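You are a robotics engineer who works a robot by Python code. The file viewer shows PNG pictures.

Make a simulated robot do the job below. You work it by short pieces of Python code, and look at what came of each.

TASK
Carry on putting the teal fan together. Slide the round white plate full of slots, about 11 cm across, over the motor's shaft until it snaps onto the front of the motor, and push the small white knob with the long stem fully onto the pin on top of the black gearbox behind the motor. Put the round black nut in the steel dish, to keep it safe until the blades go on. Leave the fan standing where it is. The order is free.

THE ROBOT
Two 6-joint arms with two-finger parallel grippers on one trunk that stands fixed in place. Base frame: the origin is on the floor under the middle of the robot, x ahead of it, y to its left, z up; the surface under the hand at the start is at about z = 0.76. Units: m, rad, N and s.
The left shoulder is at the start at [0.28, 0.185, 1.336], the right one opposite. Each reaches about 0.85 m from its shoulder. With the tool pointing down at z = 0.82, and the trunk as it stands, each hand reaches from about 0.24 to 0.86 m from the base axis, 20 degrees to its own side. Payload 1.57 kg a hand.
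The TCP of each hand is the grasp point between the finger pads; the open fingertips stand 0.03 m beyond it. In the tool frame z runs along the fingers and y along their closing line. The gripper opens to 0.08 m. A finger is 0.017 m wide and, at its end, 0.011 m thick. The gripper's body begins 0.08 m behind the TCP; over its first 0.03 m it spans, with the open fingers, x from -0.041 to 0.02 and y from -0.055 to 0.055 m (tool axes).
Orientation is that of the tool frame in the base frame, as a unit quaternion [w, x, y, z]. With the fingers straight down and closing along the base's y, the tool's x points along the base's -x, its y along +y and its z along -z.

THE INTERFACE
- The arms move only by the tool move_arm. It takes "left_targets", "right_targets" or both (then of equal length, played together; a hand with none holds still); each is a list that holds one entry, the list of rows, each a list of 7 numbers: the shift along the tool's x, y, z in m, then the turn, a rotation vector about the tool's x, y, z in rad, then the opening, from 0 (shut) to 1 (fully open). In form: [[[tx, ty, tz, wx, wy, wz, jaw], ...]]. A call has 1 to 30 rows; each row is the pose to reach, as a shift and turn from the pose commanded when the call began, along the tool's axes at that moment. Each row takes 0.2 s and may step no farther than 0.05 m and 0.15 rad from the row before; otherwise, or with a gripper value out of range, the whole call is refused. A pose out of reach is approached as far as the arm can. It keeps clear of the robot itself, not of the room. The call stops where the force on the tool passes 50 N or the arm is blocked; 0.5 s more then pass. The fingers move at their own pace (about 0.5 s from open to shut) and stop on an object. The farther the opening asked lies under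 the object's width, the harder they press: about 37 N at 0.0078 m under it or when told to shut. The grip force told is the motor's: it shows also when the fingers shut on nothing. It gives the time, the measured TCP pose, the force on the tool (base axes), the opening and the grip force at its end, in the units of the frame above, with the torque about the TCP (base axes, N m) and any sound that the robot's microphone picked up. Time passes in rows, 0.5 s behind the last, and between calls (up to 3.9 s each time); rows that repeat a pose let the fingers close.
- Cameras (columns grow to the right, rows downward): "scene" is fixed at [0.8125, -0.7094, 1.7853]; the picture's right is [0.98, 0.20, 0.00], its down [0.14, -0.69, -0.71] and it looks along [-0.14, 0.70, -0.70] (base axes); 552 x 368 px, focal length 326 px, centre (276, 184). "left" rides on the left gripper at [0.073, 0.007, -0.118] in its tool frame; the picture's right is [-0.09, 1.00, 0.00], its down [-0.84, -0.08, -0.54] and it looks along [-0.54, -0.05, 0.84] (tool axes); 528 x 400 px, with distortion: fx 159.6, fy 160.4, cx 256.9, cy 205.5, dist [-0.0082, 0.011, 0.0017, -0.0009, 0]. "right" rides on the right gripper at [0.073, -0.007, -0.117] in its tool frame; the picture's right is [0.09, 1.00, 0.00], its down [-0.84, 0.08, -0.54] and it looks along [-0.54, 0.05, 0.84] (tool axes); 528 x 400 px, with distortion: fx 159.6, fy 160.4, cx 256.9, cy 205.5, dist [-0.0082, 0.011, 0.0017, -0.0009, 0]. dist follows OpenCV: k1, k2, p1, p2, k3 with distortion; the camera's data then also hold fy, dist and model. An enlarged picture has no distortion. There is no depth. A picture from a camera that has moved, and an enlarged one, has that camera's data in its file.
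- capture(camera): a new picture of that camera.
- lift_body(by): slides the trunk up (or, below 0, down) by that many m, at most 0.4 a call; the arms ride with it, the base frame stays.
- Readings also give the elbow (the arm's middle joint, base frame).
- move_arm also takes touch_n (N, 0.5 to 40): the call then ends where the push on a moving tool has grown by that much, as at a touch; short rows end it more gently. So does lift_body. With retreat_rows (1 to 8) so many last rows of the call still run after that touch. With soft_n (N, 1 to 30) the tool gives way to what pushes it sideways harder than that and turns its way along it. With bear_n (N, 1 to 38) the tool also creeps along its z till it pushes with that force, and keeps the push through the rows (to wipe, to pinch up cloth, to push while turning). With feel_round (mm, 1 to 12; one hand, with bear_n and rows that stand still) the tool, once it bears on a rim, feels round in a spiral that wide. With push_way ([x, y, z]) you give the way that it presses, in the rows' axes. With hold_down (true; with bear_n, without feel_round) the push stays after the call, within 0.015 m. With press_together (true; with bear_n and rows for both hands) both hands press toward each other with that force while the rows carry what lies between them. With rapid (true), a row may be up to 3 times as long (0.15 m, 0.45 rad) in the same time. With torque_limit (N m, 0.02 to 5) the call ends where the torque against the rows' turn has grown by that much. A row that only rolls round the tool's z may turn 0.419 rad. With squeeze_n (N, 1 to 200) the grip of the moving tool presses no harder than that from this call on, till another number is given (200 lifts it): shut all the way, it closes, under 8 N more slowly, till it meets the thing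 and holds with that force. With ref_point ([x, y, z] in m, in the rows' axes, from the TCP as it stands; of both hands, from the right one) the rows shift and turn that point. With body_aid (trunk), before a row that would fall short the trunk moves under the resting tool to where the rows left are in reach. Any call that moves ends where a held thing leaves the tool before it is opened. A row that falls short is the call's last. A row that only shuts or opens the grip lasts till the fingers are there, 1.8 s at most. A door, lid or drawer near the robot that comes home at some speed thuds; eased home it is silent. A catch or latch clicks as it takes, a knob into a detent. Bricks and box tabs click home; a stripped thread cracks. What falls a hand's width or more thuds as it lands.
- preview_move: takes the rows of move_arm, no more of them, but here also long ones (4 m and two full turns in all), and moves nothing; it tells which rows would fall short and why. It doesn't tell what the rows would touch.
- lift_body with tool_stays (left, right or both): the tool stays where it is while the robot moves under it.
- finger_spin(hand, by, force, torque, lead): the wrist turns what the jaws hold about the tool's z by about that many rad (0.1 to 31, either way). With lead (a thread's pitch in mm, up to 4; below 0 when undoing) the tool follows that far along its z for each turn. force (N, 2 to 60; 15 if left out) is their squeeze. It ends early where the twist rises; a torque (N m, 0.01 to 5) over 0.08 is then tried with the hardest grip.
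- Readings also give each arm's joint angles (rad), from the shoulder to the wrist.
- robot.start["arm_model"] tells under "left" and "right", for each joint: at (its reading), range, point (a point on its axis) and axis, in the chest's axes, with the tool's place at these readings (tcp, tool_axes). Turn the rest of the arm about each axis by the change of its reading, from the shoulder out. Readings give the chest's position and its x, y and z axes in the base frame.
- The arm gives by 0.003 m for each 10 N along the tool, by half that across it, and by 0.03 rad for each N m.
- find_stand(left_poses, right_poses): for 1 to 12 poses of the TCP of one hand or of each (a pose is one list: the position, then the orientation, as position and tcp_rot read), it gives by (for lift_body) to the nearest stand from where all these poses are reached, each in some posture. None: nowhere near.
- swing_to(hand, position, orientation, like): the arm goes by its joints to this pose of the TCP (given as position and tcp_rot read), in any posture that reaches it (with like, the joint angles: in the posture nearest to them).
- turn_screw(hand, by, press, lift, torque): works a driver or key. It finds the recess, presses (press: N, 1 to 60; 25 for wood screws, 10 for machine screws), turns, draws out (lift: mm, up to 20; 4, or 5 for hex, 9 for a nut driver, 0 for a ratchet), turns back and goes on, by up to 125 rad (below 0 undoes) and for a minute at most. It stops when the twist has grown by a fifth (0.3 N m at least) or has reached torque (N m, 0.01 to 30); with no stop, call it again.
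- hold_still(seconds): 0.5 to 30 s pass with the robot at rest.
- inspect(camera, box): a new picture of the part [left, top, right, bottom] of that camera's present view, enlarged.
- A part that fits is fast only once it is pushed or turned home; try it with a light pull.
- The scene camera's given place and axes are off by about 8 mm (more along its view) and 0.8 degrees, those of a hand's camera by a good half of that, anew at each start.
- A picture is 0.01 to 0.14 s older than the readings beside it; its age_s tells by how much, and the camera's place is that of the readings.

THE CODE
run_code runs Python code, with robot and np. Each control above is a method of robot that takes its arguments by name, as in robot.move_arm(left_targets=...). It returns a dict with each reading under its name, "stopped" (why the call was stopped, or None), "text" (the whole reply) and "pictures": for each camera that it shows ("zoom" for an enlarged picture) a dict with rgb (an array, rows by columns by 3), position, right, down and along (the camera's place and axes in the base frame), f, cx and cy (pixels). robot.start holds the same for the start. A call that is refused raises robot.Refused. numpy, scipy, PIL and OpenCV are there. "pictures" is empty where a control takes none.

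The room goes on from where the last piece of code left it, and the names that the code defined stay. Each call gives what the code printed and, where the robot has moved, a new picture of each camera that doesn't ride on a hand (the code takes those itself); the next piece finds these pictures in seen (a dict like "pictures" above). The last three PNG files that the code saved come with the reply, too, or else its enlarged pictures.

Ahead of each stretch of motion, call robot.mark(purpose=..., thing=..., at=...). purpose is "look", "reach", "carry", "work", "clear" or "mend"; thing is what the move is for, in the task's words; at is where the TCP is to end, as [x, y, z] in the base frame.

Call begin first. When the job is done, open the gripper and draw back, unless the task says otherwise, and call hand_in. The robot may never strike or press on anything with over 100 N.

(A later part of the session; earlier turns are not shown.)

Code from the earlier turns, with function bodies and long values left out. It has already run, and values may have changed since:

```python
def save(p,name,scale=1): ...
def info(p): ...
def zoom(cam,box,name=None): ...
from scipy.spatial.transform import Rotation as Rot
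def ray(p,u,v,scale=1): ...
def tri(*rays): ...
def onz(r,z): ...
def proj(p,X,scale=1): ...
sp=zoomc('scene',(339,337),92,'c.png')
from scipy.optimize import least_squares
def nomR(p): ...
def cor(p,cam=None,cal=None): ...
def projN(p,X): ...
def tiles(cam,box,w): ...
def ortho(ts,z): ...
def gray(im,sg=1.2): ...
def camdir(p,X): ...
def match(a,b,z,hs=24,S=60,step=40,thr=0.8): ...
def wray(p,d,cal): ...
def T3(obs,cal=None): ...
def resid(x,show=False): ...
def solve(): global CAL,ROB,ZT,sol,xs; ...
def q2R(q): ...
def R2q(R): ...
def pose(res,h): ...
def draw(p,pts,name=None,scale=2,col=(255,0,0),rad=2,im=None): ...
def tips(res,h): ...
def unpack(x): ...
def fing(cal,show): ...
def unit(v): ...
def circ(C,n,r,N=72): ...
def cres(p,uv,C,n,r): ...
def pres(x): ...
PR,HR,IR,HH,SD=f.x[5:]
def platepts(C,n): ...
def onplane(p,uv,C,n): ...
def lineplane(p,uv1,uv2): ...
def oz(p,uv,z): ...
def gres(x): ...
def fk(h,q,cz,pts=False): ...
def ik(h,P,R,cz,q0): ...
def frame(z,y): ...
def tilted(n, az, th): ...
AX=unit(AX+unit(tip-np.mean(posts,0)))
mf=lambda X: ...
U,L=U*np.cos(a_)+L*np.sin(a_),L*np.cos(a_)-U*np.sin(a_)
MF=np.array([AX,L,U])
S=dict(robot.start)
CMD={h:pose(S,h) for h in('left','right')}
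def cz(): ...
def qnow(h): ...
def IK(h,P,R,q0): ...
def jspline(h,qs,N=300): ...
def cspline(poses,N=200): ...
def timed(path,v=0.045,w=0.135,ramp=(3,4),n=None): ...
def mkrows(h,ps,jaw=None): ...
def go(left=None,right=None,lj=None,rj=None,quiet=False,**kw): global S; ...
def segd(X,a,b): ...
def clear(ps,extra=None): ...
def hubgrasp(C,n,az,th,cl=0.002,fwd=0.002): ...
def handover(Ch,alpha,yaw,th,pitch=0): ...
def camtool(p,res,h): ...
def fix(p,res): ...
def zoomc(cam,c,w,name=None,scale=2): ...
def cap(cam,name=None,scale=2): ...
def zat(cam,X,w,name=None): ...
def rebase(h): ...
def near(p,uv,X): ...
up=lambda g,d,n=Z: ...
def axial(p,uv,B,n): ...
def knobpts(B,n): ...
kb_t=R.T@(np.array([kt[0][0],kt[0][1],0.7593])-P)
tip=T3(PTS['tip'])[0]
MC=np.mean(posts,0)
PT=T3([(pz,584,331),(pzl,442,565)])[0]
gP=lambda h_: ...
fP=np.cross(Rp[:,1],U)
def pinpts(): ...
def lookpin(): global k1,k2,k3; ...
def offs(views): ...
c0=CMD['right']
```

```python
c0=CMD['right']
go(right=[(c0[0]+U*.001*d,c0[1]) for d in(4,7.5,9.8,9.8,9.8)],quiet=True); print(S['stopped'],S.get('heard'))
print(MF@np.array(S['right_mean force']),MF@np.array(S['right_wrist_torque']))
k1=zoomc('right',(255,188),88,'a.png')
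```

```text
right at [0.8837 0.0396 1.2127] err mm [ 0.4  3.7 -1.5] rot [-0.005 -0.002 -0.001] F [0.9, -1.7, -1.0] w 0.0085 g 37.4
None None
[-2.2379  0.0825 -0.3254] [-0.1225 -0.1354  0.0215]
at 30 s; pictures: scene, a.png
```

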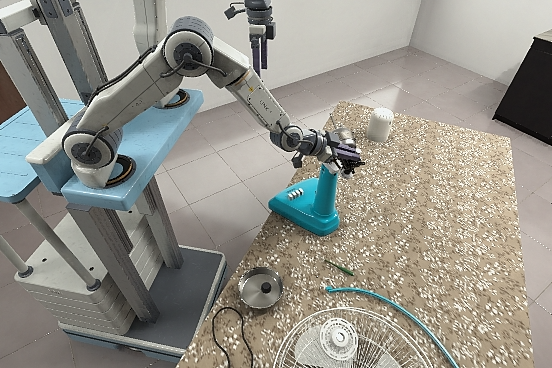

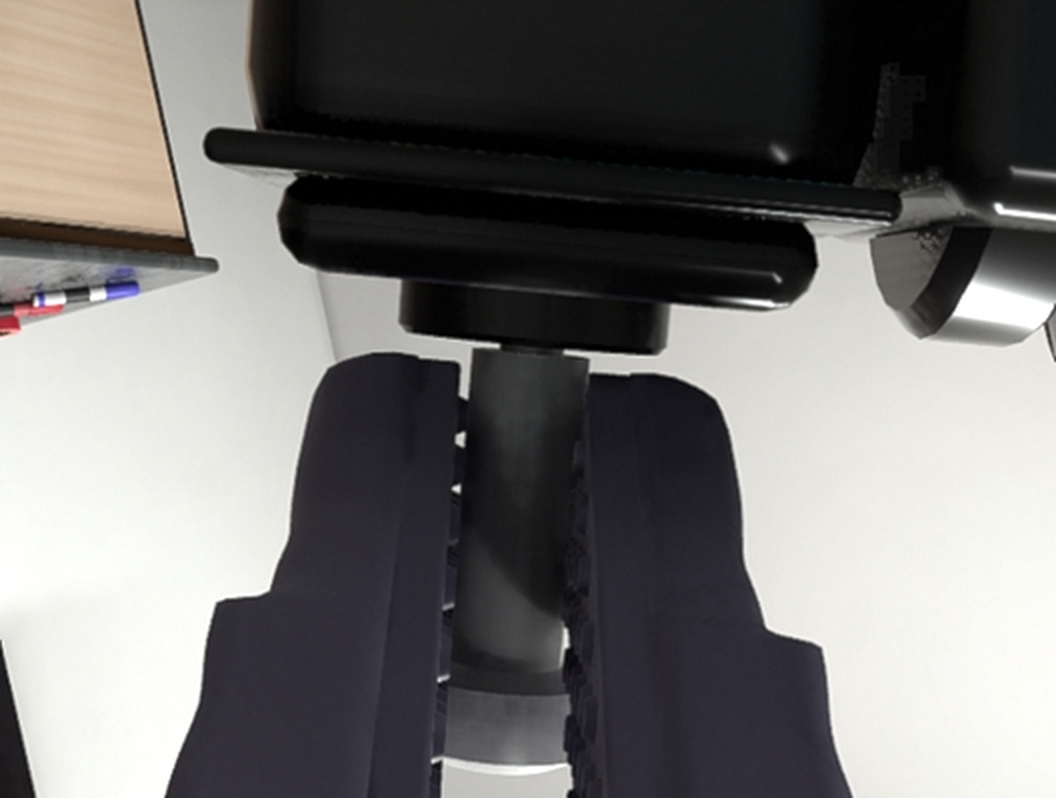

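```python
def gap():
    p=zoomc('right',(255,188),88); g=p['rgb'].astype(float).mean(-1)
    col=g[150:195,241:247].mean(1); return round(float(np.clip((col-70)/(205-70),0,1).sum())/6.4,2)
print('gap',gap()); g0=gap()
for i in range(3):
    c0=CMD['right']
    go(right=[(c0[0]+U*.0009-AX*.0001,c0[1])]*2,quiet=True); F=MF@np.array(S['right_mean force']); g_=gap()
    print(F,g_,S.get('heard'))
    if F[2]<-3.3 or g_-g0>0.25: break
k1=zoomc('right',(255,188),88,'a.png')
```

```text
gap 0.35
right at [0.8844 0.0383 1.2156] err mm [0.8 2.7 0.6] rot [-0.005  0.    -0.   ] F [-0.3, -0.8, -3.4] w 0.0085 g 37.0
Traceback (most recent call last):
  File "code35", line 8, in <module>
    go(right=[(c0[0]+U*.0009-AX*.0001,c0[1])]*2,quiet=True); F=MF@np.array(S['right_mean force']); g_=gap()
                                                                           ~^^^^^^^^^^^^^^^^^^^^
KeyError: 'right_mean force'
at 30 s; pictures: scene, 154_zoom.png, 155_zoom.png
```

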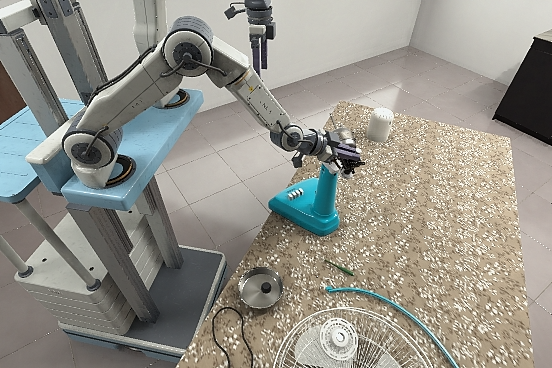

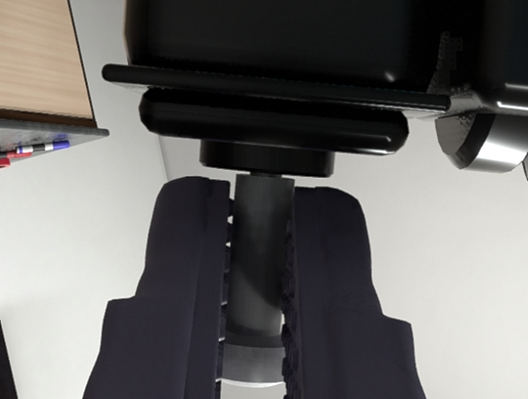

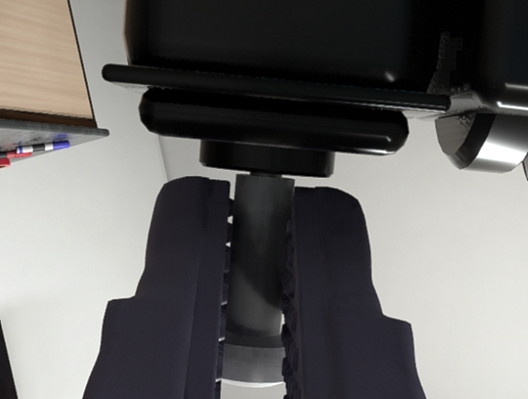

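```python
print(S['text']); print(MF@np.array(S['right_wrist_force']),gap())
k1=zoomc('right',(255,188),88,'a.png'); k3=zat('left',PT+U*.012,33,'c.png')
```

```text
clock: 30.5
left_position: [0.5978, 0.176, 1.3836]
left_tcp_rot: [0.0, 0.0, 1.0, -0.001]
left_wrist_force: [-0.1, -0.3, 0.4]
left_wrist_torque: [0.01, 0.03, -0.03]
left_width: 0.0798
left_grip_force: 0.1
left_joint angles: [-0.03, -0.017, 0.0, 1.901, 0.0, 1.258, 0.03]
left_elbow: [0.3109, 0.1842, 1.6649]
right_position: [0.8844, 0.0383, 1.2156]
right_tcp_rot: [0.462, -0.094, 0.855, 0.214]
right_wrist_force: [-0.3, -0.8, -3.4]
right_wrist_torque: [-0.08, -0.07, 0.0]
right_width: 0.0085
right_grip_force: 37.0
right_joint angles: [-0.271, 0.785, 0.0, 1.752, -0.513, -0.506, 0.648]
right_elbow: [0.527, -0.1159, 1.5448]
right joints allow a turn about the tool's z of: [2.269, -3.665]
trunk travel left (down, up): [-0.931, 0.059]
chest position: [0.2791, -0.0003, 1.3373]
chest axes: [[1.0, 0.0, -0.0002], [0.0, 1.0, 0.0], [0.0002, 0.0, 1.0]]
[-1.562  -0.242  -3.1291] 1.49
at 30 s; pictures: a.png, c.png
```

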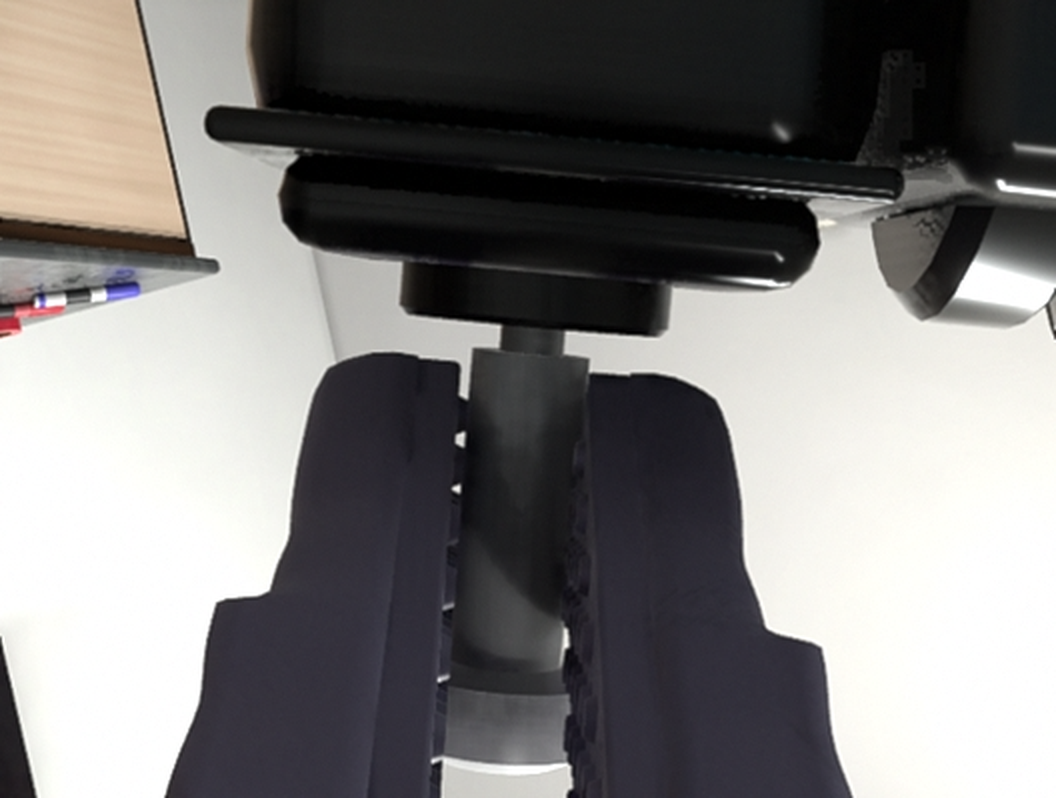

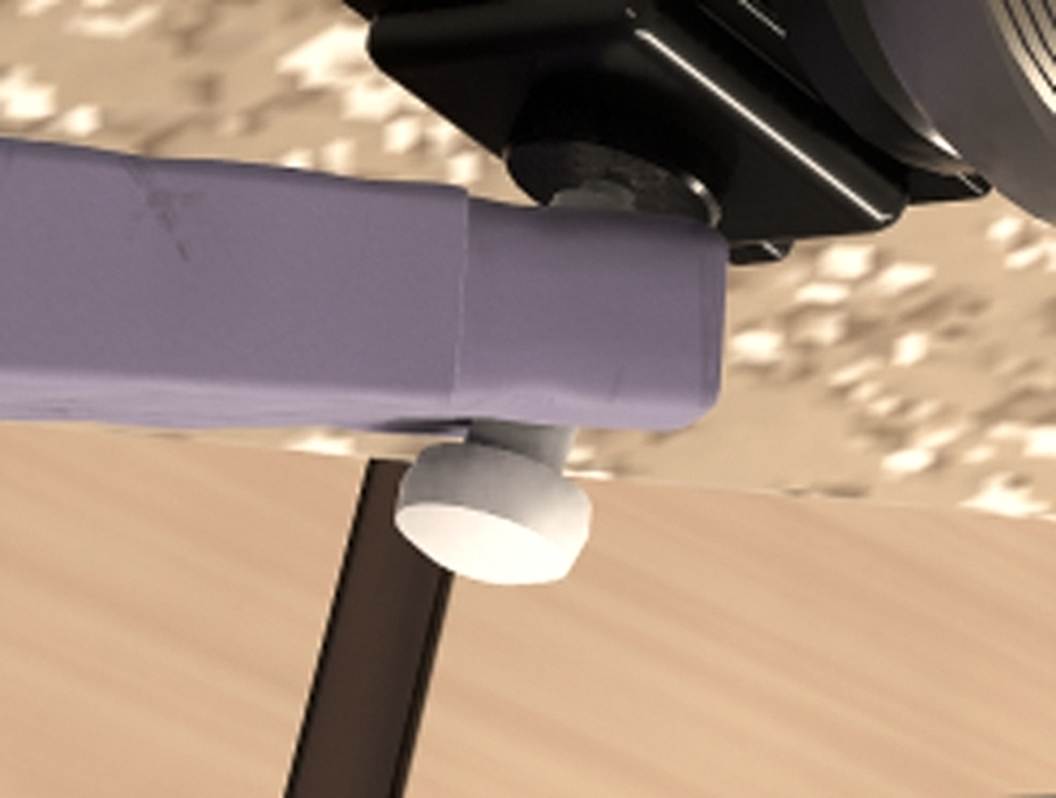

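```python
c0=CMD['right']
go(right=[(c0[0]-U*.001*d-L*.00007*d-AX*.0002,c0[1]) for d in(3,6,9,11.5,13.5,15,16,16,16)],touch_n=28)
print(MF@np.array(S['right_wrist_force']),gap())
k1=zoomc('right',(255,188),88,'a.png'); k3=zat('left',PT+U*.012,33,'c.png')
```

```text
right at [0.8826 0.0389 1.2124] err mm [ 3.4  0.5 12.5] rot [ 0.01  -0.028 -0.004] F [5.8, -5.9, 18.8] w 0.0085 g 37.1
clock: 32.4
left_position: [0.5971, 0.1757, 1.3835]
left_tcp_rot: [0.0, 0.0, 1.0, -0.001]
left_wrist_force: [0.0, 0.3, -0.6]
left_mean force: [0.16, 0.4, 0.33]
left_wrist_torque: [-0.02, 0.04, -0.01]
left_width: 0.0798
left_grip_force: 0.0
left_joint angles: [-0.03, -0.017, 0.0, 1.902, 0.0, 1.257, 0.03]
left_elbow: [0.3109, 0.1842, 1.6649]
right_position: [0.8826, 0.0389, 1.2124]
right_tcp_rot: [0.475, -0.092, 0.847, 0.218]
right_wrist_force: [5.8, -5.9, 18.8]
right_mean force: [5.27, -6.07, 18.07]
right_wrist_torque: [0.02, -0.34, -0.16]
right_width: 0.0085
right_grip_force: 37.1
right_joint angles: [-0.274, 0.799, 0.0, 1.768, -0.45, -0.56, 0.588]
right_elbow: [0.5324, -0.1153, 1.5383]
right joints allow a turn about the tool's z of: [2.443, -3.491]
trunk travel left (down, up): [-0.931, 0.059]
chest position: [0.2785, -0.0006, 1.3376]
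chest axes: [[1.0, -0.0002, 0.0004], [0.0002, 1.0, 0.0003], [-0.0004, -0.0003, 1.0]]
heard: click
[-2.0148  0.6505 20.4306] 0.0
at 32 s; pictures: scene, a.png, c.png
```

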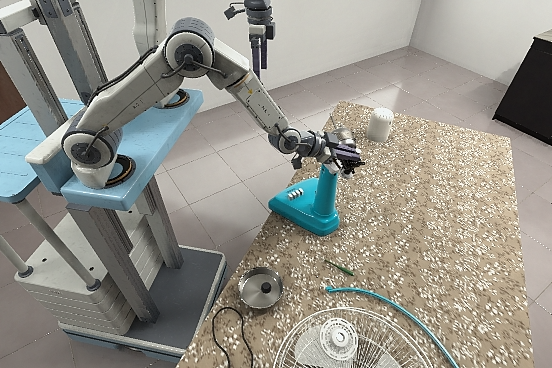

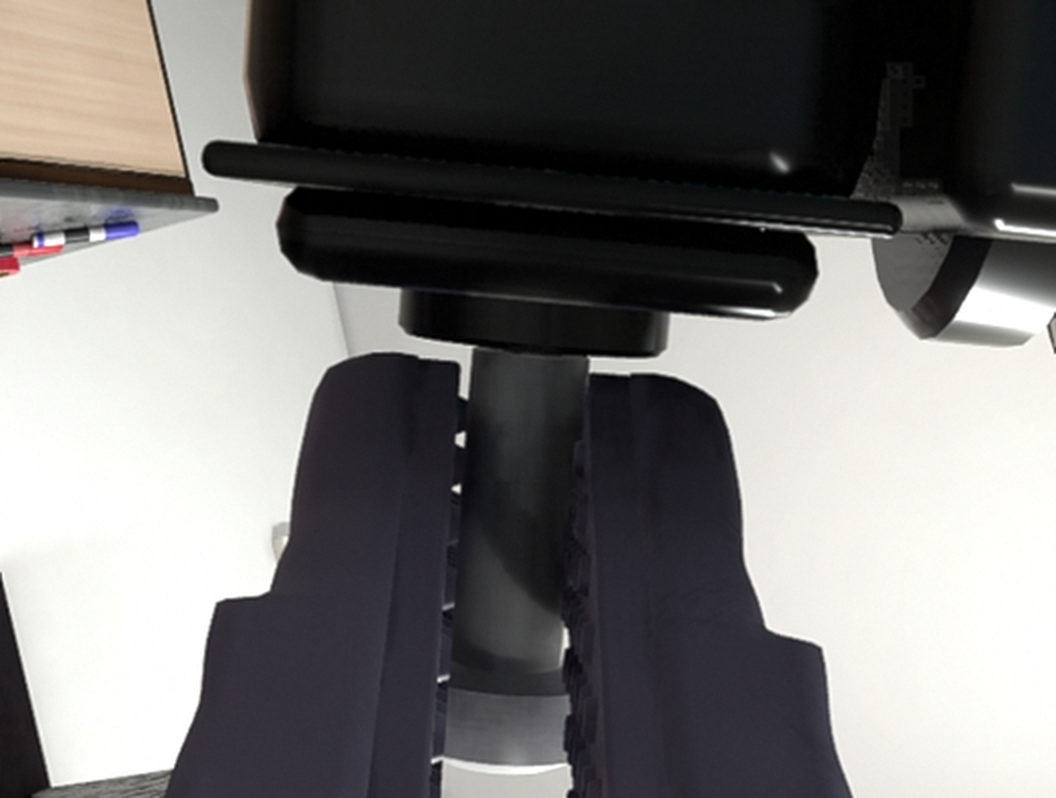

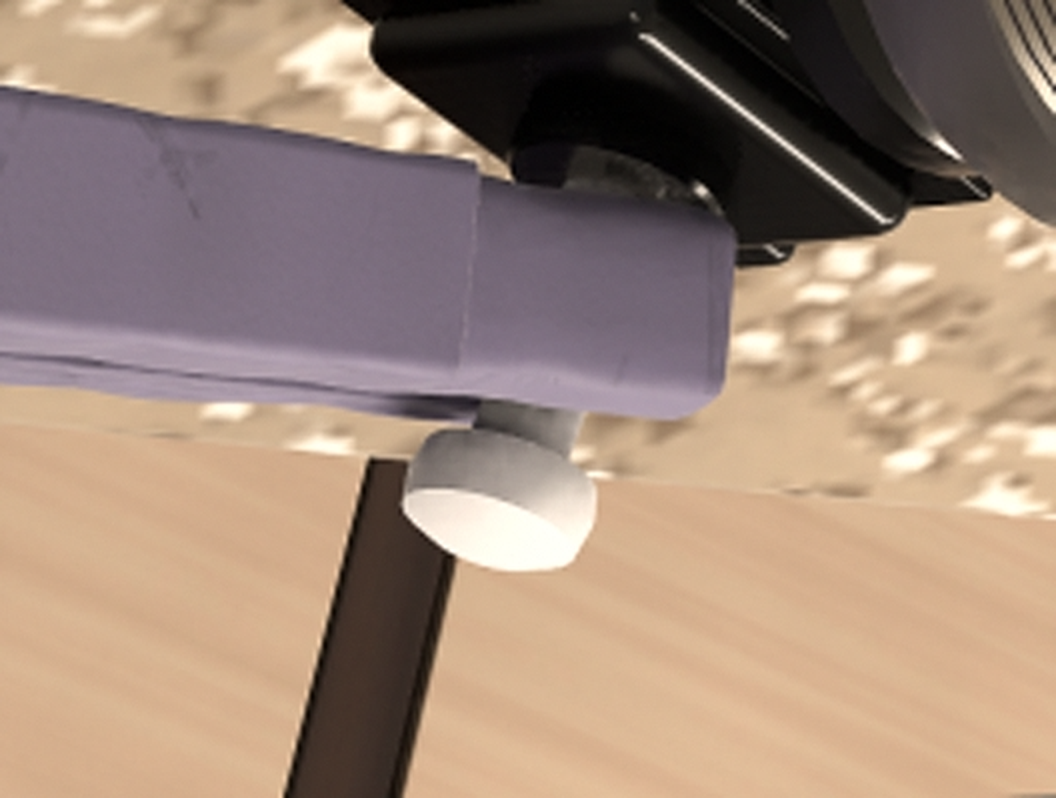

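```python
f=least_squares(pres,[0.92,-0.33,0.835,0.2,-0.2,0.055,0.023,0.013,0.017,0.018],x_scale=0.01)
PC=f.x[:3];PN=unit([f.x[3],f.x[4],1]);print(PC,PN,f.x[5:])
HOLES=[onplane(sp,uv,PC,PN)-PC for uv in [(552,245),(425,365),(552,527),(680,403)]]
gH=hubgrasp(PC,PN,-15,60,cl=0.0015,fwd=0.004); fH=np.cross(gH[1][:,1],PN)
c0=CMD['right']
robot.mark(purpose='clear',thing='small white knob with the long stem',at=pose(S,'right')[0].tolist())
go(right=[up(c0,d,U) for d in(.005,.009,.0105,.0105,.0105)],rj=[0,0,0,.25,.36])
print('gap',gap()); k1=zoomc('right',(255,188),88,'a.png')
c0=CMD['right']
Rm=Rot.from_matrix([c0[1],gH[1]]).mean().as_matrix()
ps=timed(cspline([c0,(c0[0]+U*.025-fP*.012,c0[1]),(c0[0]+U*.035-fP*.06,c0[1]),(np.array([.83,-.12,1.2]),Rm),(gH[0]+PN*.16-fH*.05,gH[1]),(gH[0]+PN*.04-fH*.008,gH[1])])); print(len(ps),clear(ps[3:]))
print([mf(P+R@kb_t).tolist() for P,R in ps[:8]])
jw=np.r_[[.36]*5,np.linspace(.36,.8,6),[.8]*(len(ps)-11)]
q=qnow('right')
for p in ps: q=IK('right',*p,q); print(q)
print(robot.preview_move(right_targets=[mkrows('right',ps,jw)])['text'])
```

```text
[ 0.9247 -0.3265  0.8386] [ 0.1452 -0.1853  0.9719] [0.055  0.0229 0.013  0.0149 0.0128]
right at [0.8831 0.0383 1.2093] err mm [ -1.8   1.7 -13.1] rot [-0.007  0.026  0.007] F [0.6, 1.1, 1.2] w 0.0284 g 0.0
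clock: 33.9
left_position: [0.5978, 0.1758, 1.3837]
left_tcp_rot: [0.0, 0.0, 1.0, -0.001]
left_wrist_force: [-0.2, 0.6, -0.3]
left_mean force: [0.13, -0.13, 0.62]
left_wrist_torque: [-0.03, -0.01, -0.01]
left_width: 0.0798
left_grip_force: 0.1
left_joint angles: [-0.03, -0.017, 0.0, 1.901, 0.0, 1.258, 0.03]
left_elbow: [0.3109, 0.1842, 1.6649]
right_position: [0.8831, 0.0383, 1.2093]
right_tcp_rot: [0.463, -0.094, 0.854, 0.218]
right_wrist_force: [0.6, 1.1, 1.2]
right_mean force: [0.15, 0.2, 0.05]
right_wrist_torque: [0.02, 0.0, -0.01]
right_width: 0.0284
right_grip_force: 0.0
right_joint angles: [-0.269, 0.796, 0.0, 1.761, -0.506, -0.529, 0.637]
right_elbow: [0.5288, -0.1122, 1.5403]
right joints allow a turn about the tool's z of: [2.269, -3.665]
trunk travel left (down, up): [-0.931, 0.059]
chest position: [0.279, -0.0001, 1.3373]
chest axes: [[1.0, 0.0001, -0.0001], [-0.0001, 1.0, 0.0], [0.0001, 0.0, 1.0]]
gap 0.01
17 {'table': 0.114, 'col': 0.125, 'motor': 0.04, 'shaft': 0.16, 'rim': 0.051, 'dish': 0.129, 'knob': 0.288}
[[-123.1, -2.6, 36.1], [-124.9, -20.8, 51.0], [-142.5, -53.6, 56.6], [-178.5, -77.7, 51.8], [-218.8, -92.7, 42.7], [-259.6, -103.4, 31.3], [-300.3, -111.9, 18.7], [-340.8, -118.8, 5.0]]
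[-0.262   0.7771  0.      1.7711 -0.5231 -0.5228  0.654 ]
[-0.2443  0.71    0.      1.8409 -0.5427 -0.5269  0.6639]
[-0.2079  0.6373  0.      1.9648 -0.4974 -0.5533  0.6121]
[-0.1573  0.6198  0.      2.0372 -0.4197 -0.5655  0.5411]
[-0.101   0.6429  0.      2.0603 -0.3631 -0.5759  0.4857]
[-0.0424  0.6877  0.      2.055  -0.3269 -0.5869  0.4437]
[ 0.0164  0.7454  0.      2.0288 -0.3051 -0.5952  0.4113]
[ 0.0737  0.8124  0.      1.9848 -0.292  -0.5984  0.3857]
[ 0.1268  0.8881  0.      1.9239 -0.2817 -0.596   0.3636]
[ 0.1738  0.9732  0.      1.846  -0.2712 -0.5882  0.344 ]
[ 0.2132  1.0685  0.      1.7504 -0.2593 -0.5748  0.3266]
[ 0.2433  1.1749  0.      1.6361 -0.246  -0.5562  0.312 ]
[ 0.2625  1.2931  0.      1.5019 -0.2323 -0.5322  0.3014]
[ 0.269   1.406   0.      1.3679 -0.2217 -0.5065  0.2968]
[ 0.2675  1.4914  0.      1.2625 -0.2161 -0.4847  0.2973]
[ 0.2642  1.5445  0.      1.195  -0.2139 -0.4699  0.2995]
[ 0.2627  1.5625  0.      1.1717 -0.2135 -0.4646  0.3006]
every row is in reach
at 34 s; pictures: scene, a.png
```

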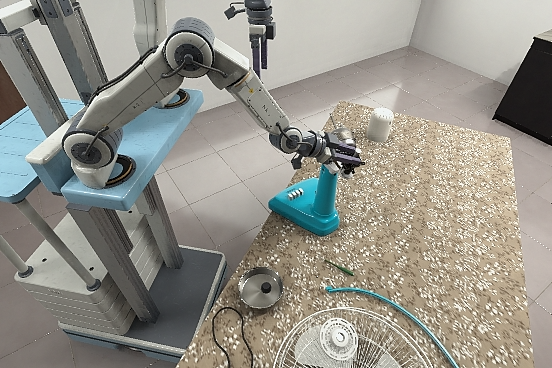

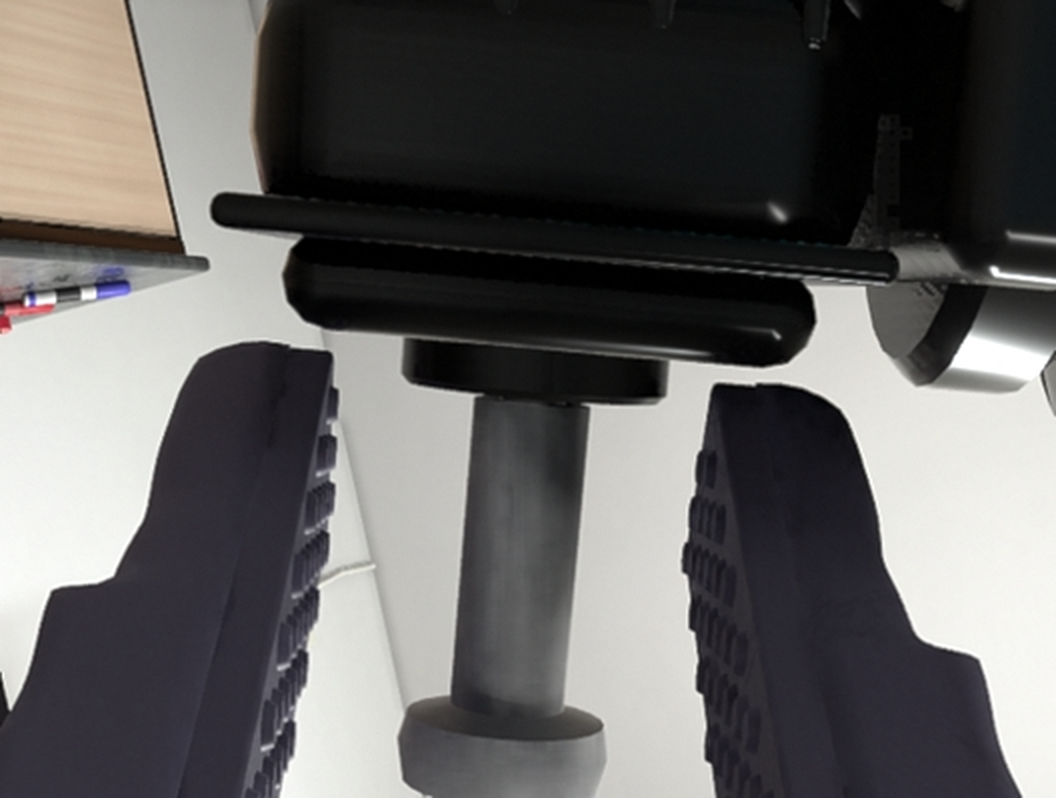

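```python
robot.mark(purpose='reach',thing='round white plate full of slots',at=gH[0].tolist())
go(right=ps,rj=jw,quiet=True); print(S['stopped'],S.get('heard'))
def lookplate(C,n):
    global p1,p2
    pts=np.vstack([platepts(C,n),tips(S,'right')])
    p1=zoomc('right',(255,180),200); p2=zat('scene',C,92); draw(p1,pts,'a.png',rad=1); draw(p2,pts,'b.png',rad=1)
lookplate(PC,PN)
k3=zat('left',PT+U*.012,33,'c.png')
```

```text
right at [ 0.9078 -0.3338  0.9086] err mm [-1.6 -1.3  3.1] rot [-0.001 -0.    -0.002] F [0.0, 0.3, 0.0] w 0.0645 g 0.1
None None
at 38 s; pictures: scene, a.png, b.png, c.png
```

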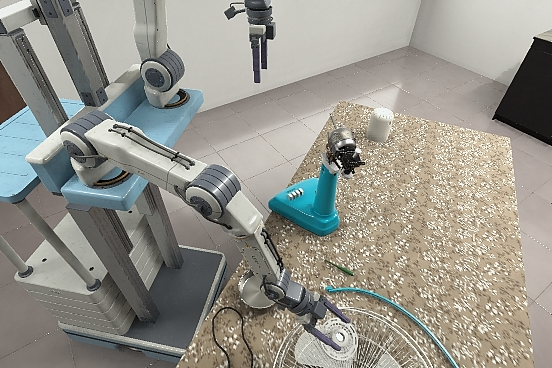

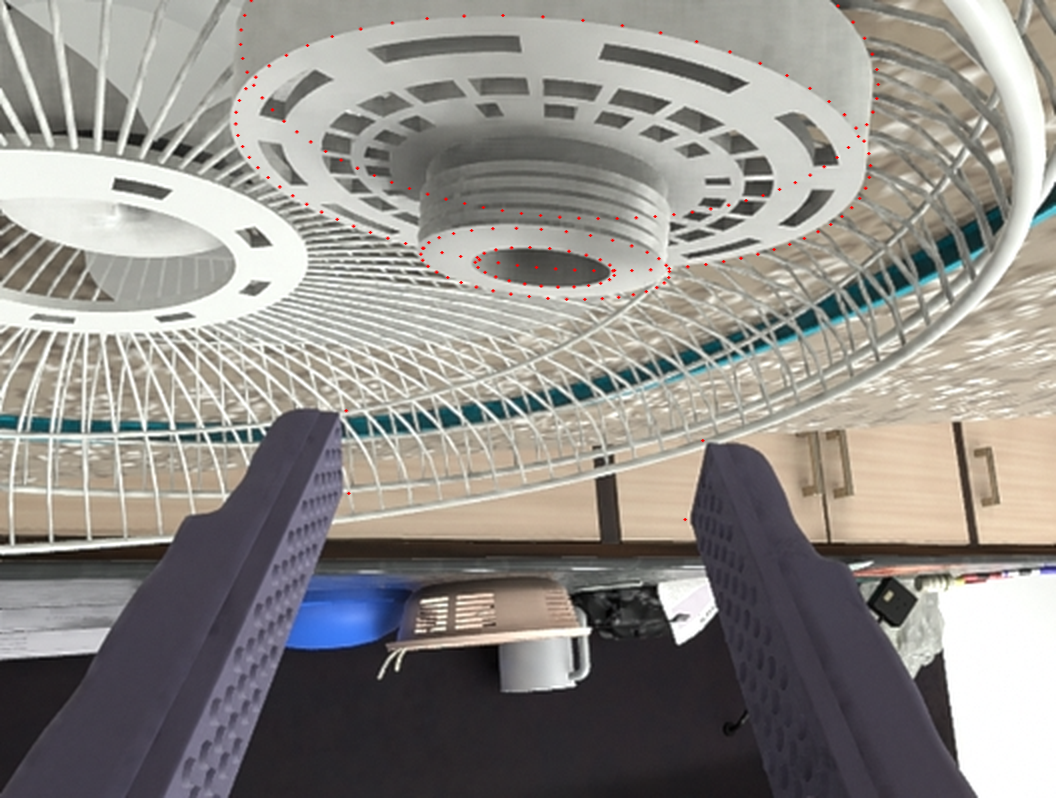

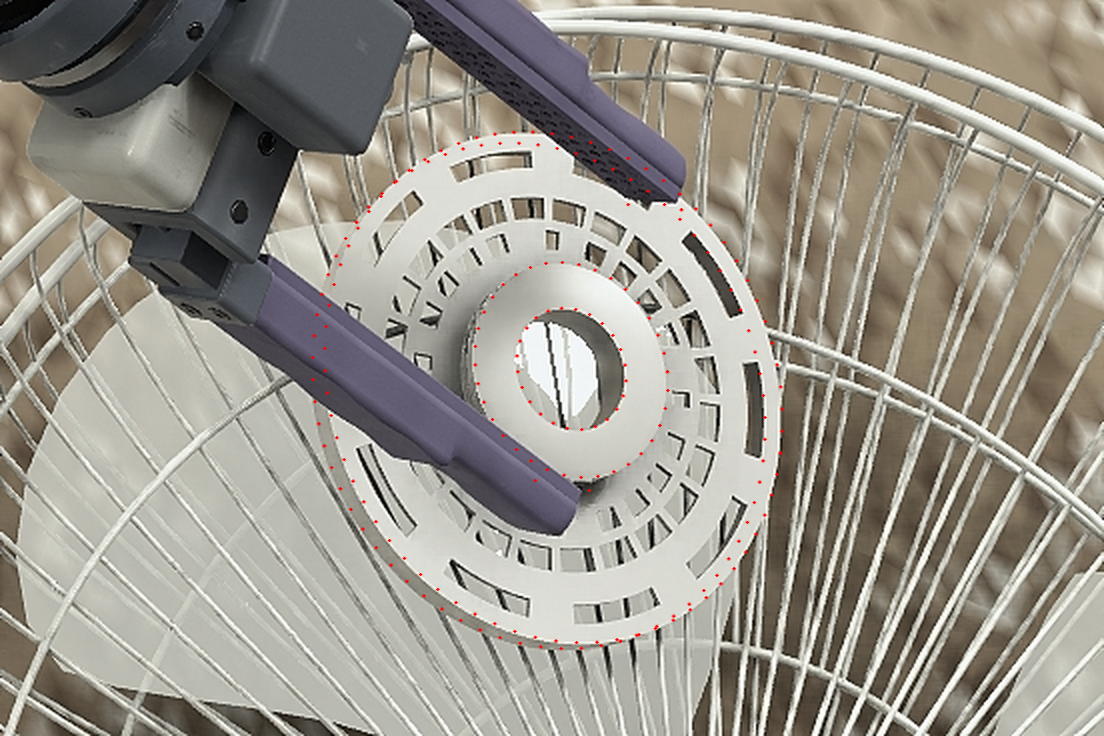

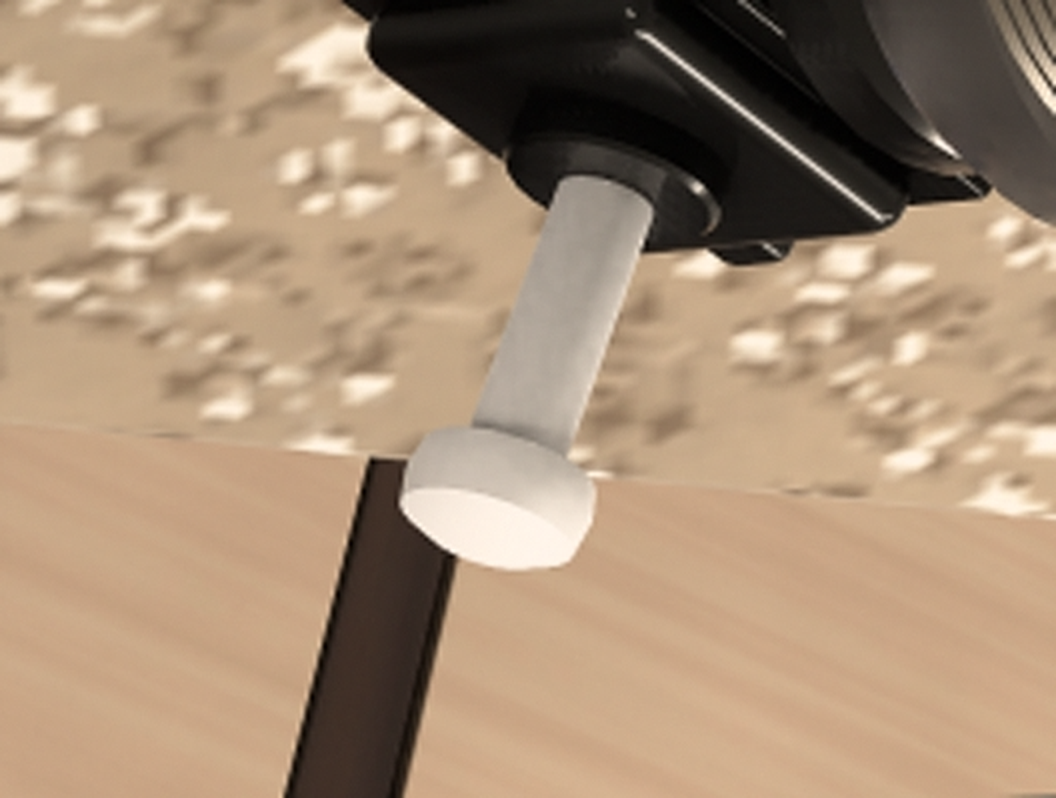

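```python
rebase('right')
gH=hubgrasp(PC-gH[1][:,1]*0.0003,PN,-15,60,cl=0.0015,fwd=0.003)
ps=timed(cspline([CMD['right'],up(gH,.018,PN),gH]),v=0.005,ramp=(1,1.5))
go(right=ps,touch_n=3,quiet=True); print(S['stopped'])
lookplate(PC,PN); p1=zoomc('right',(255,190),110); draw(p1,np.vstack([platepts(PC,PN),tips(S,'right')]),'a.png',rad=1);
```

```text
right at [ 0.9102 -0.3285  0.8643] err mm [ 0.  -1.6 -1. ] rot [-0.003  0.    -0.003] F [-0.7, -0.5, 0.4] w 0.0645 g 0.1
None
at 40 s; pictures: scene, b.png, a.png
```

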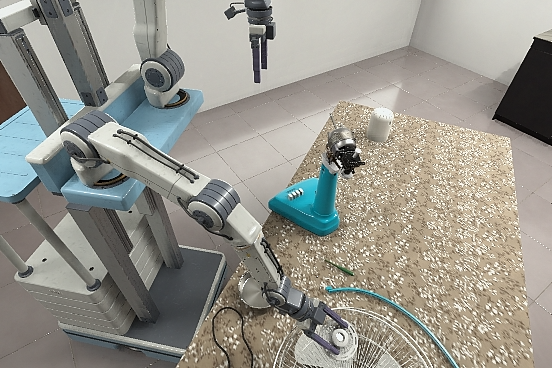

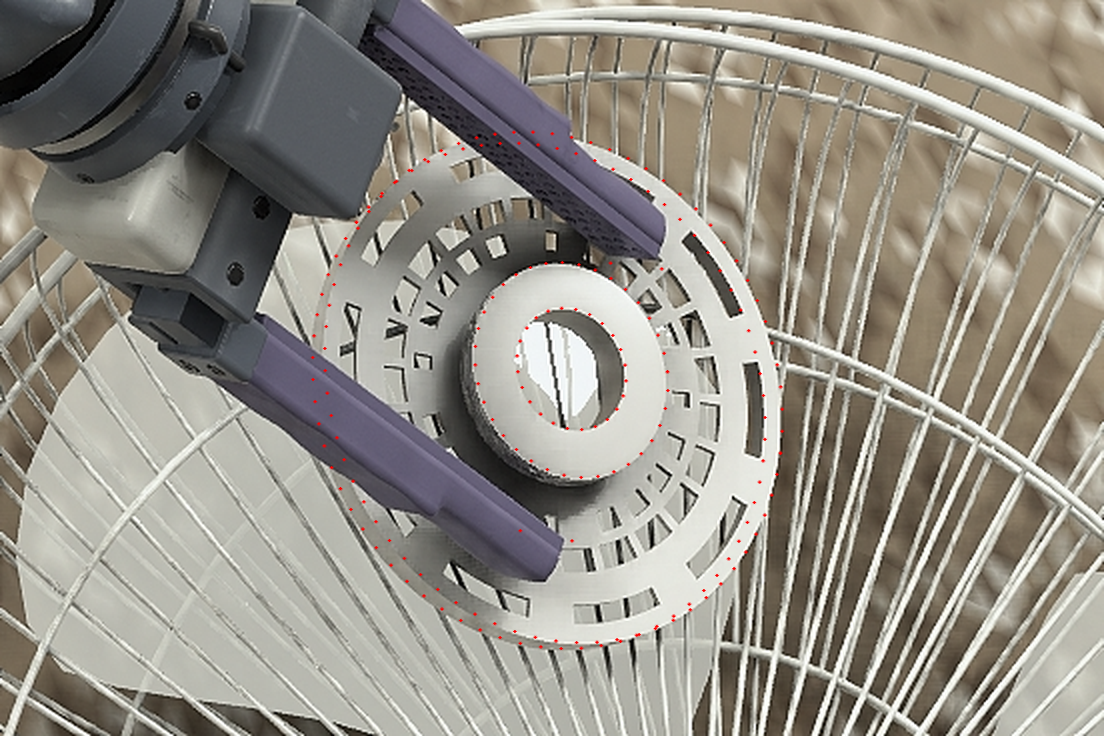

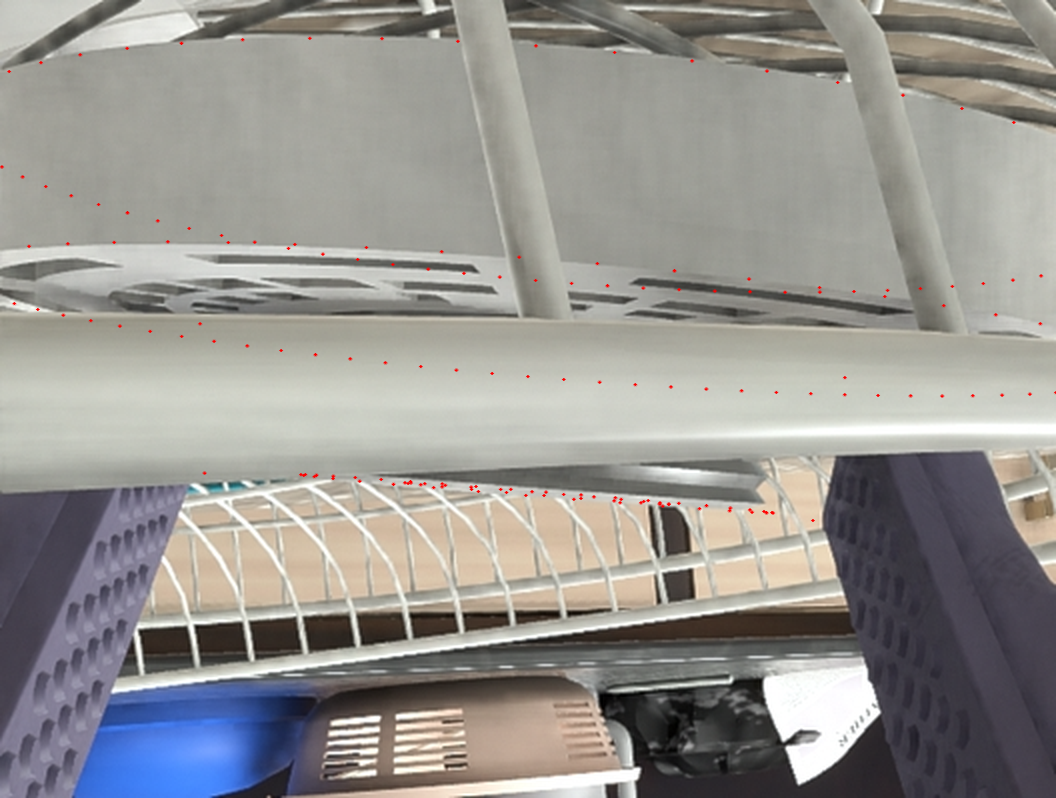

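```python
c0=CMD['right']
go(right=[(c0[0]+c0[1][:,1]*0.001,c0[1])]*3,rj=[.62,.5,0.0],quiet=True)
lookplate(PC,PN)
P,R=pose(S,'right'); pc_r=R.T@(PC-P); pn_r=R.T@PN; ph_r=R.T@unit(HOLES[3]-HOLES[1]); print(pc_r,pn_r,ph_r); pc_r[1]=0; pn_r[1]=0
Ri=frame(-AX,Rot.from_rotvec(-AX*np.radians(20)).apply(-U)); qI=IK('left',tip+AX*.07,Ri,[.6,1,0,1.2,1.2,1.5,-.6]); print(qI)
Rb=tilted(U,22,67); qB=IK('right',MC-.175*AX-.02*L,Rb,[-.2,.8,0,1.7,-.5,-.5,.6]); print(qB)
q0r=qnow('right');q0l=qnow('left'); out=[]
rng=np.random.default_rng(0)
for i in range(250):
    Ch=np.array([rng.uniform(.58,.70),rng.uniform(-.05,.2),rng.uniform(1.05,1.25)]); al,yw,pt=rng.uniform(10,60),rng.uniform(-50,20),rng.uniform(-45,10)
    gl_,gr_=handover(Ch,al,yw,60,pt)
    ql_,e1=ik('left',*gl_,cz(),(q0l+qI)/2); qr_,e2=ik('right',*gr_,cz(),[-.3,.7,0,2.1,-1,-.6,.3])
    if max(e1,e2)>1e-4 or ql_[5]<.55 or qr_[5]>-.55 or max(ql_[3],qr_[3])>2.4: continue
    out.append((max(np.abs(ql_-q0l).max(),np.abs(qr_-q0r).max())+max(np.abs(ql_-qI).max(),np.abs(qr_-qB).max()),Ch,round(al),round(yw),round(pt),ql_.round(2),qr_.round(2)))
out.sort(key=lambda x:x[0])
for o in out[:8]: print(o)
```

```text
right at [ 0.9107 -0.3283  0.8655] err mm [ 0.3 -2.3  0.1] rot [-0.005  0.    -0.004] F [-0.2, 0.7, 0.1] w 0.0407 g 36.8
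[0.0122 0.0016 0.0277] [-0.8668 -0.0037 -0.4987] [-0.4714  0.3326  0.8168]
[ 0.6294  0.9909  0.      1.3838  1.2143  1.5083 -1.0603]
[-0.1896  0.9533  0.      1.7129 -0.5387 -0.6398  0.5999]
(np.float64(2.1702215063041965), array([0.6143, 0.142 , 1.0535]), 16, -32, 3, array([ 0.03,  0.73,  0.  ,  2.04,  0.38,  0.61, -0.92]), array([-0.61,  0.82,  0.  ,  2.28, -0.47, -0.72,  0.1 ]))
(np.float64(2.173820886703586), array([0.6039, 0.1855, 1.123 ]), 15, -6, 6, array([ 0.18,  0.51,  0.  ,  2.13,  0.35,  0.71, -0.56]), array([-0.55,  0.7 ,  0.  ,  2.05, -1.46, -0.66,  0.71]))
(np.float64(2.243557610760192), array([0.6128, 0.1845, 1.055 ]), 19, -33, -5, array([ 0.22,  0.72,  0.  ,  2.09,  0.54,  0.59, -1.3 ]), array([-0.81,  0.81,  0.  ,  2.18, -0.11, -0.57, -0.1 ]))
(np.float64(2.347650133697327), array([ 0.6932, -0.0002,  1.1524]), 11, -39, 4, array([-0.33,  0.7 ,  0.  ,  1.58,  0.19,  1.  , -0.45]), array([-0.11,  0.54,  0.  ,  2.34, -1.06, -0.7 ,  0.39]))
(np.float64(2.516085559145075), array([0.6493, 0.1006, 1.2425]), 14, -15, -4, array([-0.06,  0.26,  0.  ,  1.98,  0.32,  0.9 , -0.41]), array([-0.36,  0.31,  0.  ,  2.2 , -1.63, -0.59,  0.85]))
(np.float64(2.5849266277153604), array([0.6743, 0.0234, 1.0613]), 22, -12, 3, array([-0.16,  0.81,  0.  ,  1.83,  0.63,  0.68, -0.56]), array([-0.16,  0.82,  0.  ,  2.03, -1.66, -0.64,  0.57]))
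(np.float64(2.5878666446206315), array([0.657 , 0.0362, 1.162 ]), 11, -11, 2, array([-0.25,  0.5 ,  0.  ,  1.91,  0.28,  0.77, -0.14]), array([-0.11,  0.58,  0.  ,  2.17, -1.66, -0.82,  0.58]))
(np.float64(3.2922918743412306), array([0.6754, 0.0603, 1.0582]), 19, -44, -27, array([ 0.03,  0.79,  0.  ,  2.06,  1.23,  0.6 , -2.02]), array([-0.72,  0.84,  0.  ,  2.33,  0.38, -0.85, -0.64]))
at 42 s; pictures: scene, a.png, b.png
```

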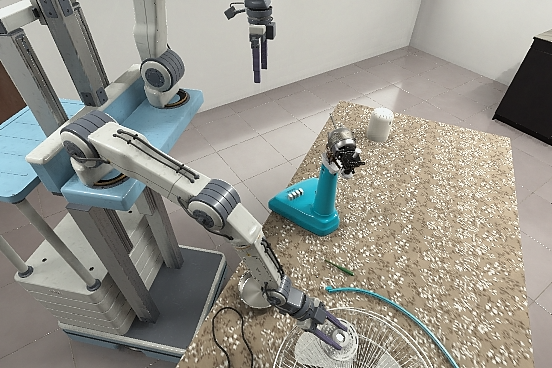

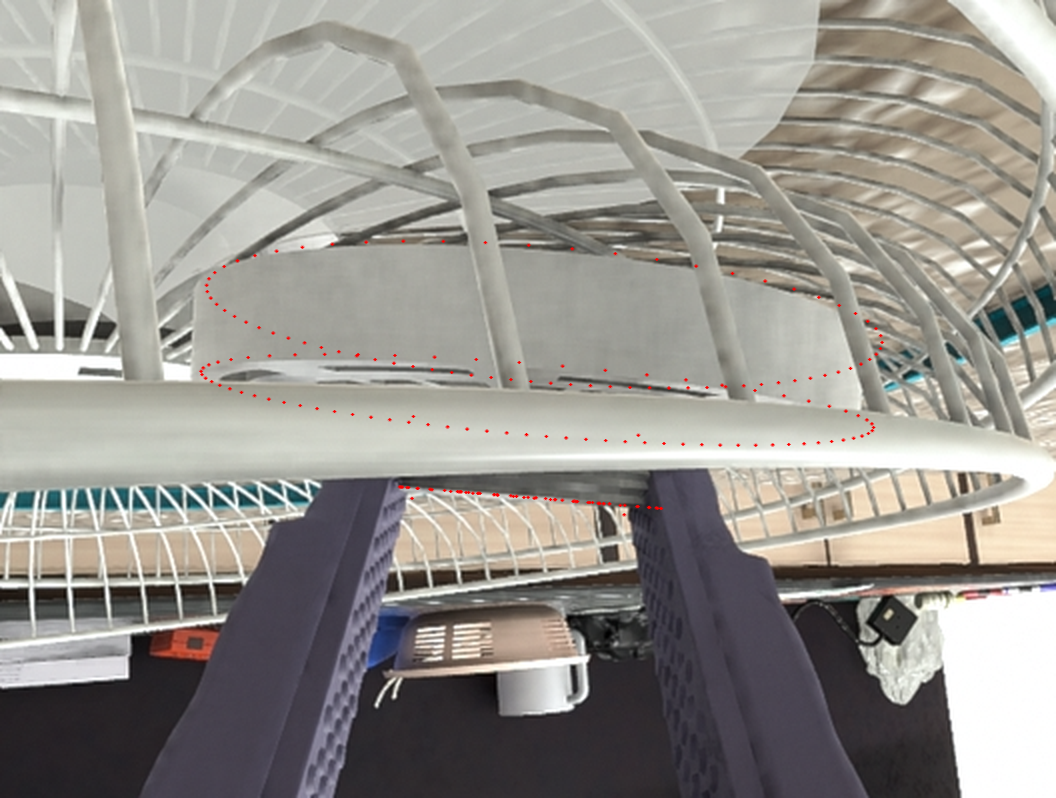

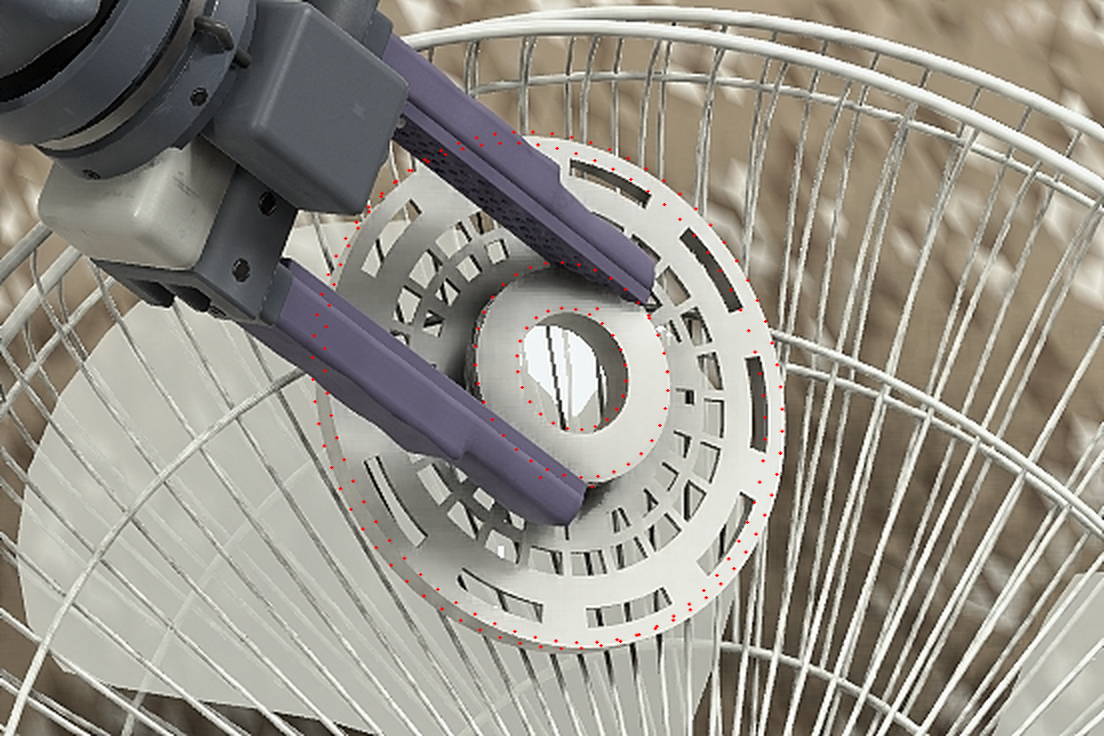

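```python
Ch=np.array([.63,.11,1.10]); gl_,gr_=handover(Ch,18,-22,60,3); gr_=(Ch-gr_[1]@pc_r,gr_[1]); nH=-gl_[1][:,2]
c0=CMD['right']
pr=timed(cspline([c0,up(c0,.07,PN),(c0[0]+[-.02,.02,.17],c0[1]),up(gr_,-.02,nH),gr_]))
pl_=timed(cspline([CMD['left'],up(gl_,.15,nH),up(gl_,.05,nH)]),n=12)
n=len(pr)+2; pr=pr+[pr[-1]]*2; pl_=[CMD['left']]*(n-12)+pl_
lj=np.r_[[1]*(n-8),np.linspace(1,.75,6),.75,.75]
ex=circ(pc_r,pn_r,PR,12); print(n,clear(pr[1:],ex),clear(pl_))
def dense(w): return np.array([[x,y*(w/2+e),z] for x in(-.009,.009) for y in(-1,1) for e in(0,.014) for z in np.arange(-.08,.031,.01)]+[[x,y,z] for x in(-.02,0,.02) for y in np.linspace(-.055,.055,8) for z in(-.08,-.1,-.12)]+[[-.042,y,z] for y in(-.018,0,.018) for z in(-.09,-.11,-.135)])
from scipy.spatial.distance import cdist
print([round(cdist(a[0]+dense(.06)@a[1].T,b[0]+dense(.041)@b[1].T).min(),3) for a,b in list(zip(pl_,pr))[-8:]+[(gl_,gr_)]])
q=qnow('right');qq=qnow('left')
for a,b in list(zip(pl_,pr))[::2]: q=IK('right',*b,q);qq=IK('left',*a,qq); print(q.round(2),qq.round(2))
pv=robot.preview_move(left_targets=[mkrows('left',pl_+[gl_],list(lj)+[.75])],right_targets=[mkrows('right',pr+[gr_])])['text']; print(pv)
```

```text
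20 {'table': 0.1, 'col': 0.098, 'motor': 0.135, 'shaft': 0.194, 'rim': 0.032, 'dish': 0.123, 'knob': 0.258} {'table': 0.377, 'col': 0.144, 'motor': 0.129, 'shaft': 0.123, 'rim': 0.521, 'dish': 0.416, 'knob': 0.383}
[np.float64(0.161), np.float64(0.113), np.float64(0.068), np.float64(0.039), np.float64(0.032), np.float64(0.018), np.float64(0.013), np.float64(0.012), np.float64(0.012)]
[ 0.25  1.67  0.    1.04 -0.21 -0.44  0.3 ] [-0.03 -0.01  0.    1.9   0.    1.25  0.03]
[ 0.25  1.46  0.    1.29 -0.22 -0.48  0.3 ] [-0.03 -0.01  0.    1.9   0.    1.25  0.03]
[ 0.21  1.23  0.    1.64 -0.31 -0.59  0.28] [-0.03 -0.01  0.    1.9   0.    1.25  0.03]
[ 0.15  1.08  0.    1.89 -0.42 -0.69  0.23] [-0.03 -0.01  0.    1.9   0.    1.25  0.03]
[ 0.07  0.98  0.    2.07 -0.54 -0.75  0.18] [-0.02 -0.    0.    1.91  0.01  1.24  0.  ]
[-0.04  0.88  0.    2.2  -0.64 -0.75  0.14] [ 0.01  0.08  0.    1.91  0.09  1.19 -0.15]
[-0.19  0.8   0.    2.26 -0.75 -0.72  0.15] [ 0.04  0.22  0.    1.91  0.19  1.11 -0.36]
[-0.35  0.73  0.    2.27 -0.9  -0.65  0.24] [ 0.05  0.36  0.    1.91  0.27  1.03 -0.52]
[-0.44  0.69  0.    2.24 -1.01 -0.6   0.35] [ 0.03  0.47  0.    1.93  0.33  0.93 -0.62]
[-0.44  0.68  0.    2.24 -1.03 -0.6   0.37] [ 0.02  0.53  0.    1.96  0.36  0.86 -0.66]
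every row is in reach
at 42 s; pictures: scene
```

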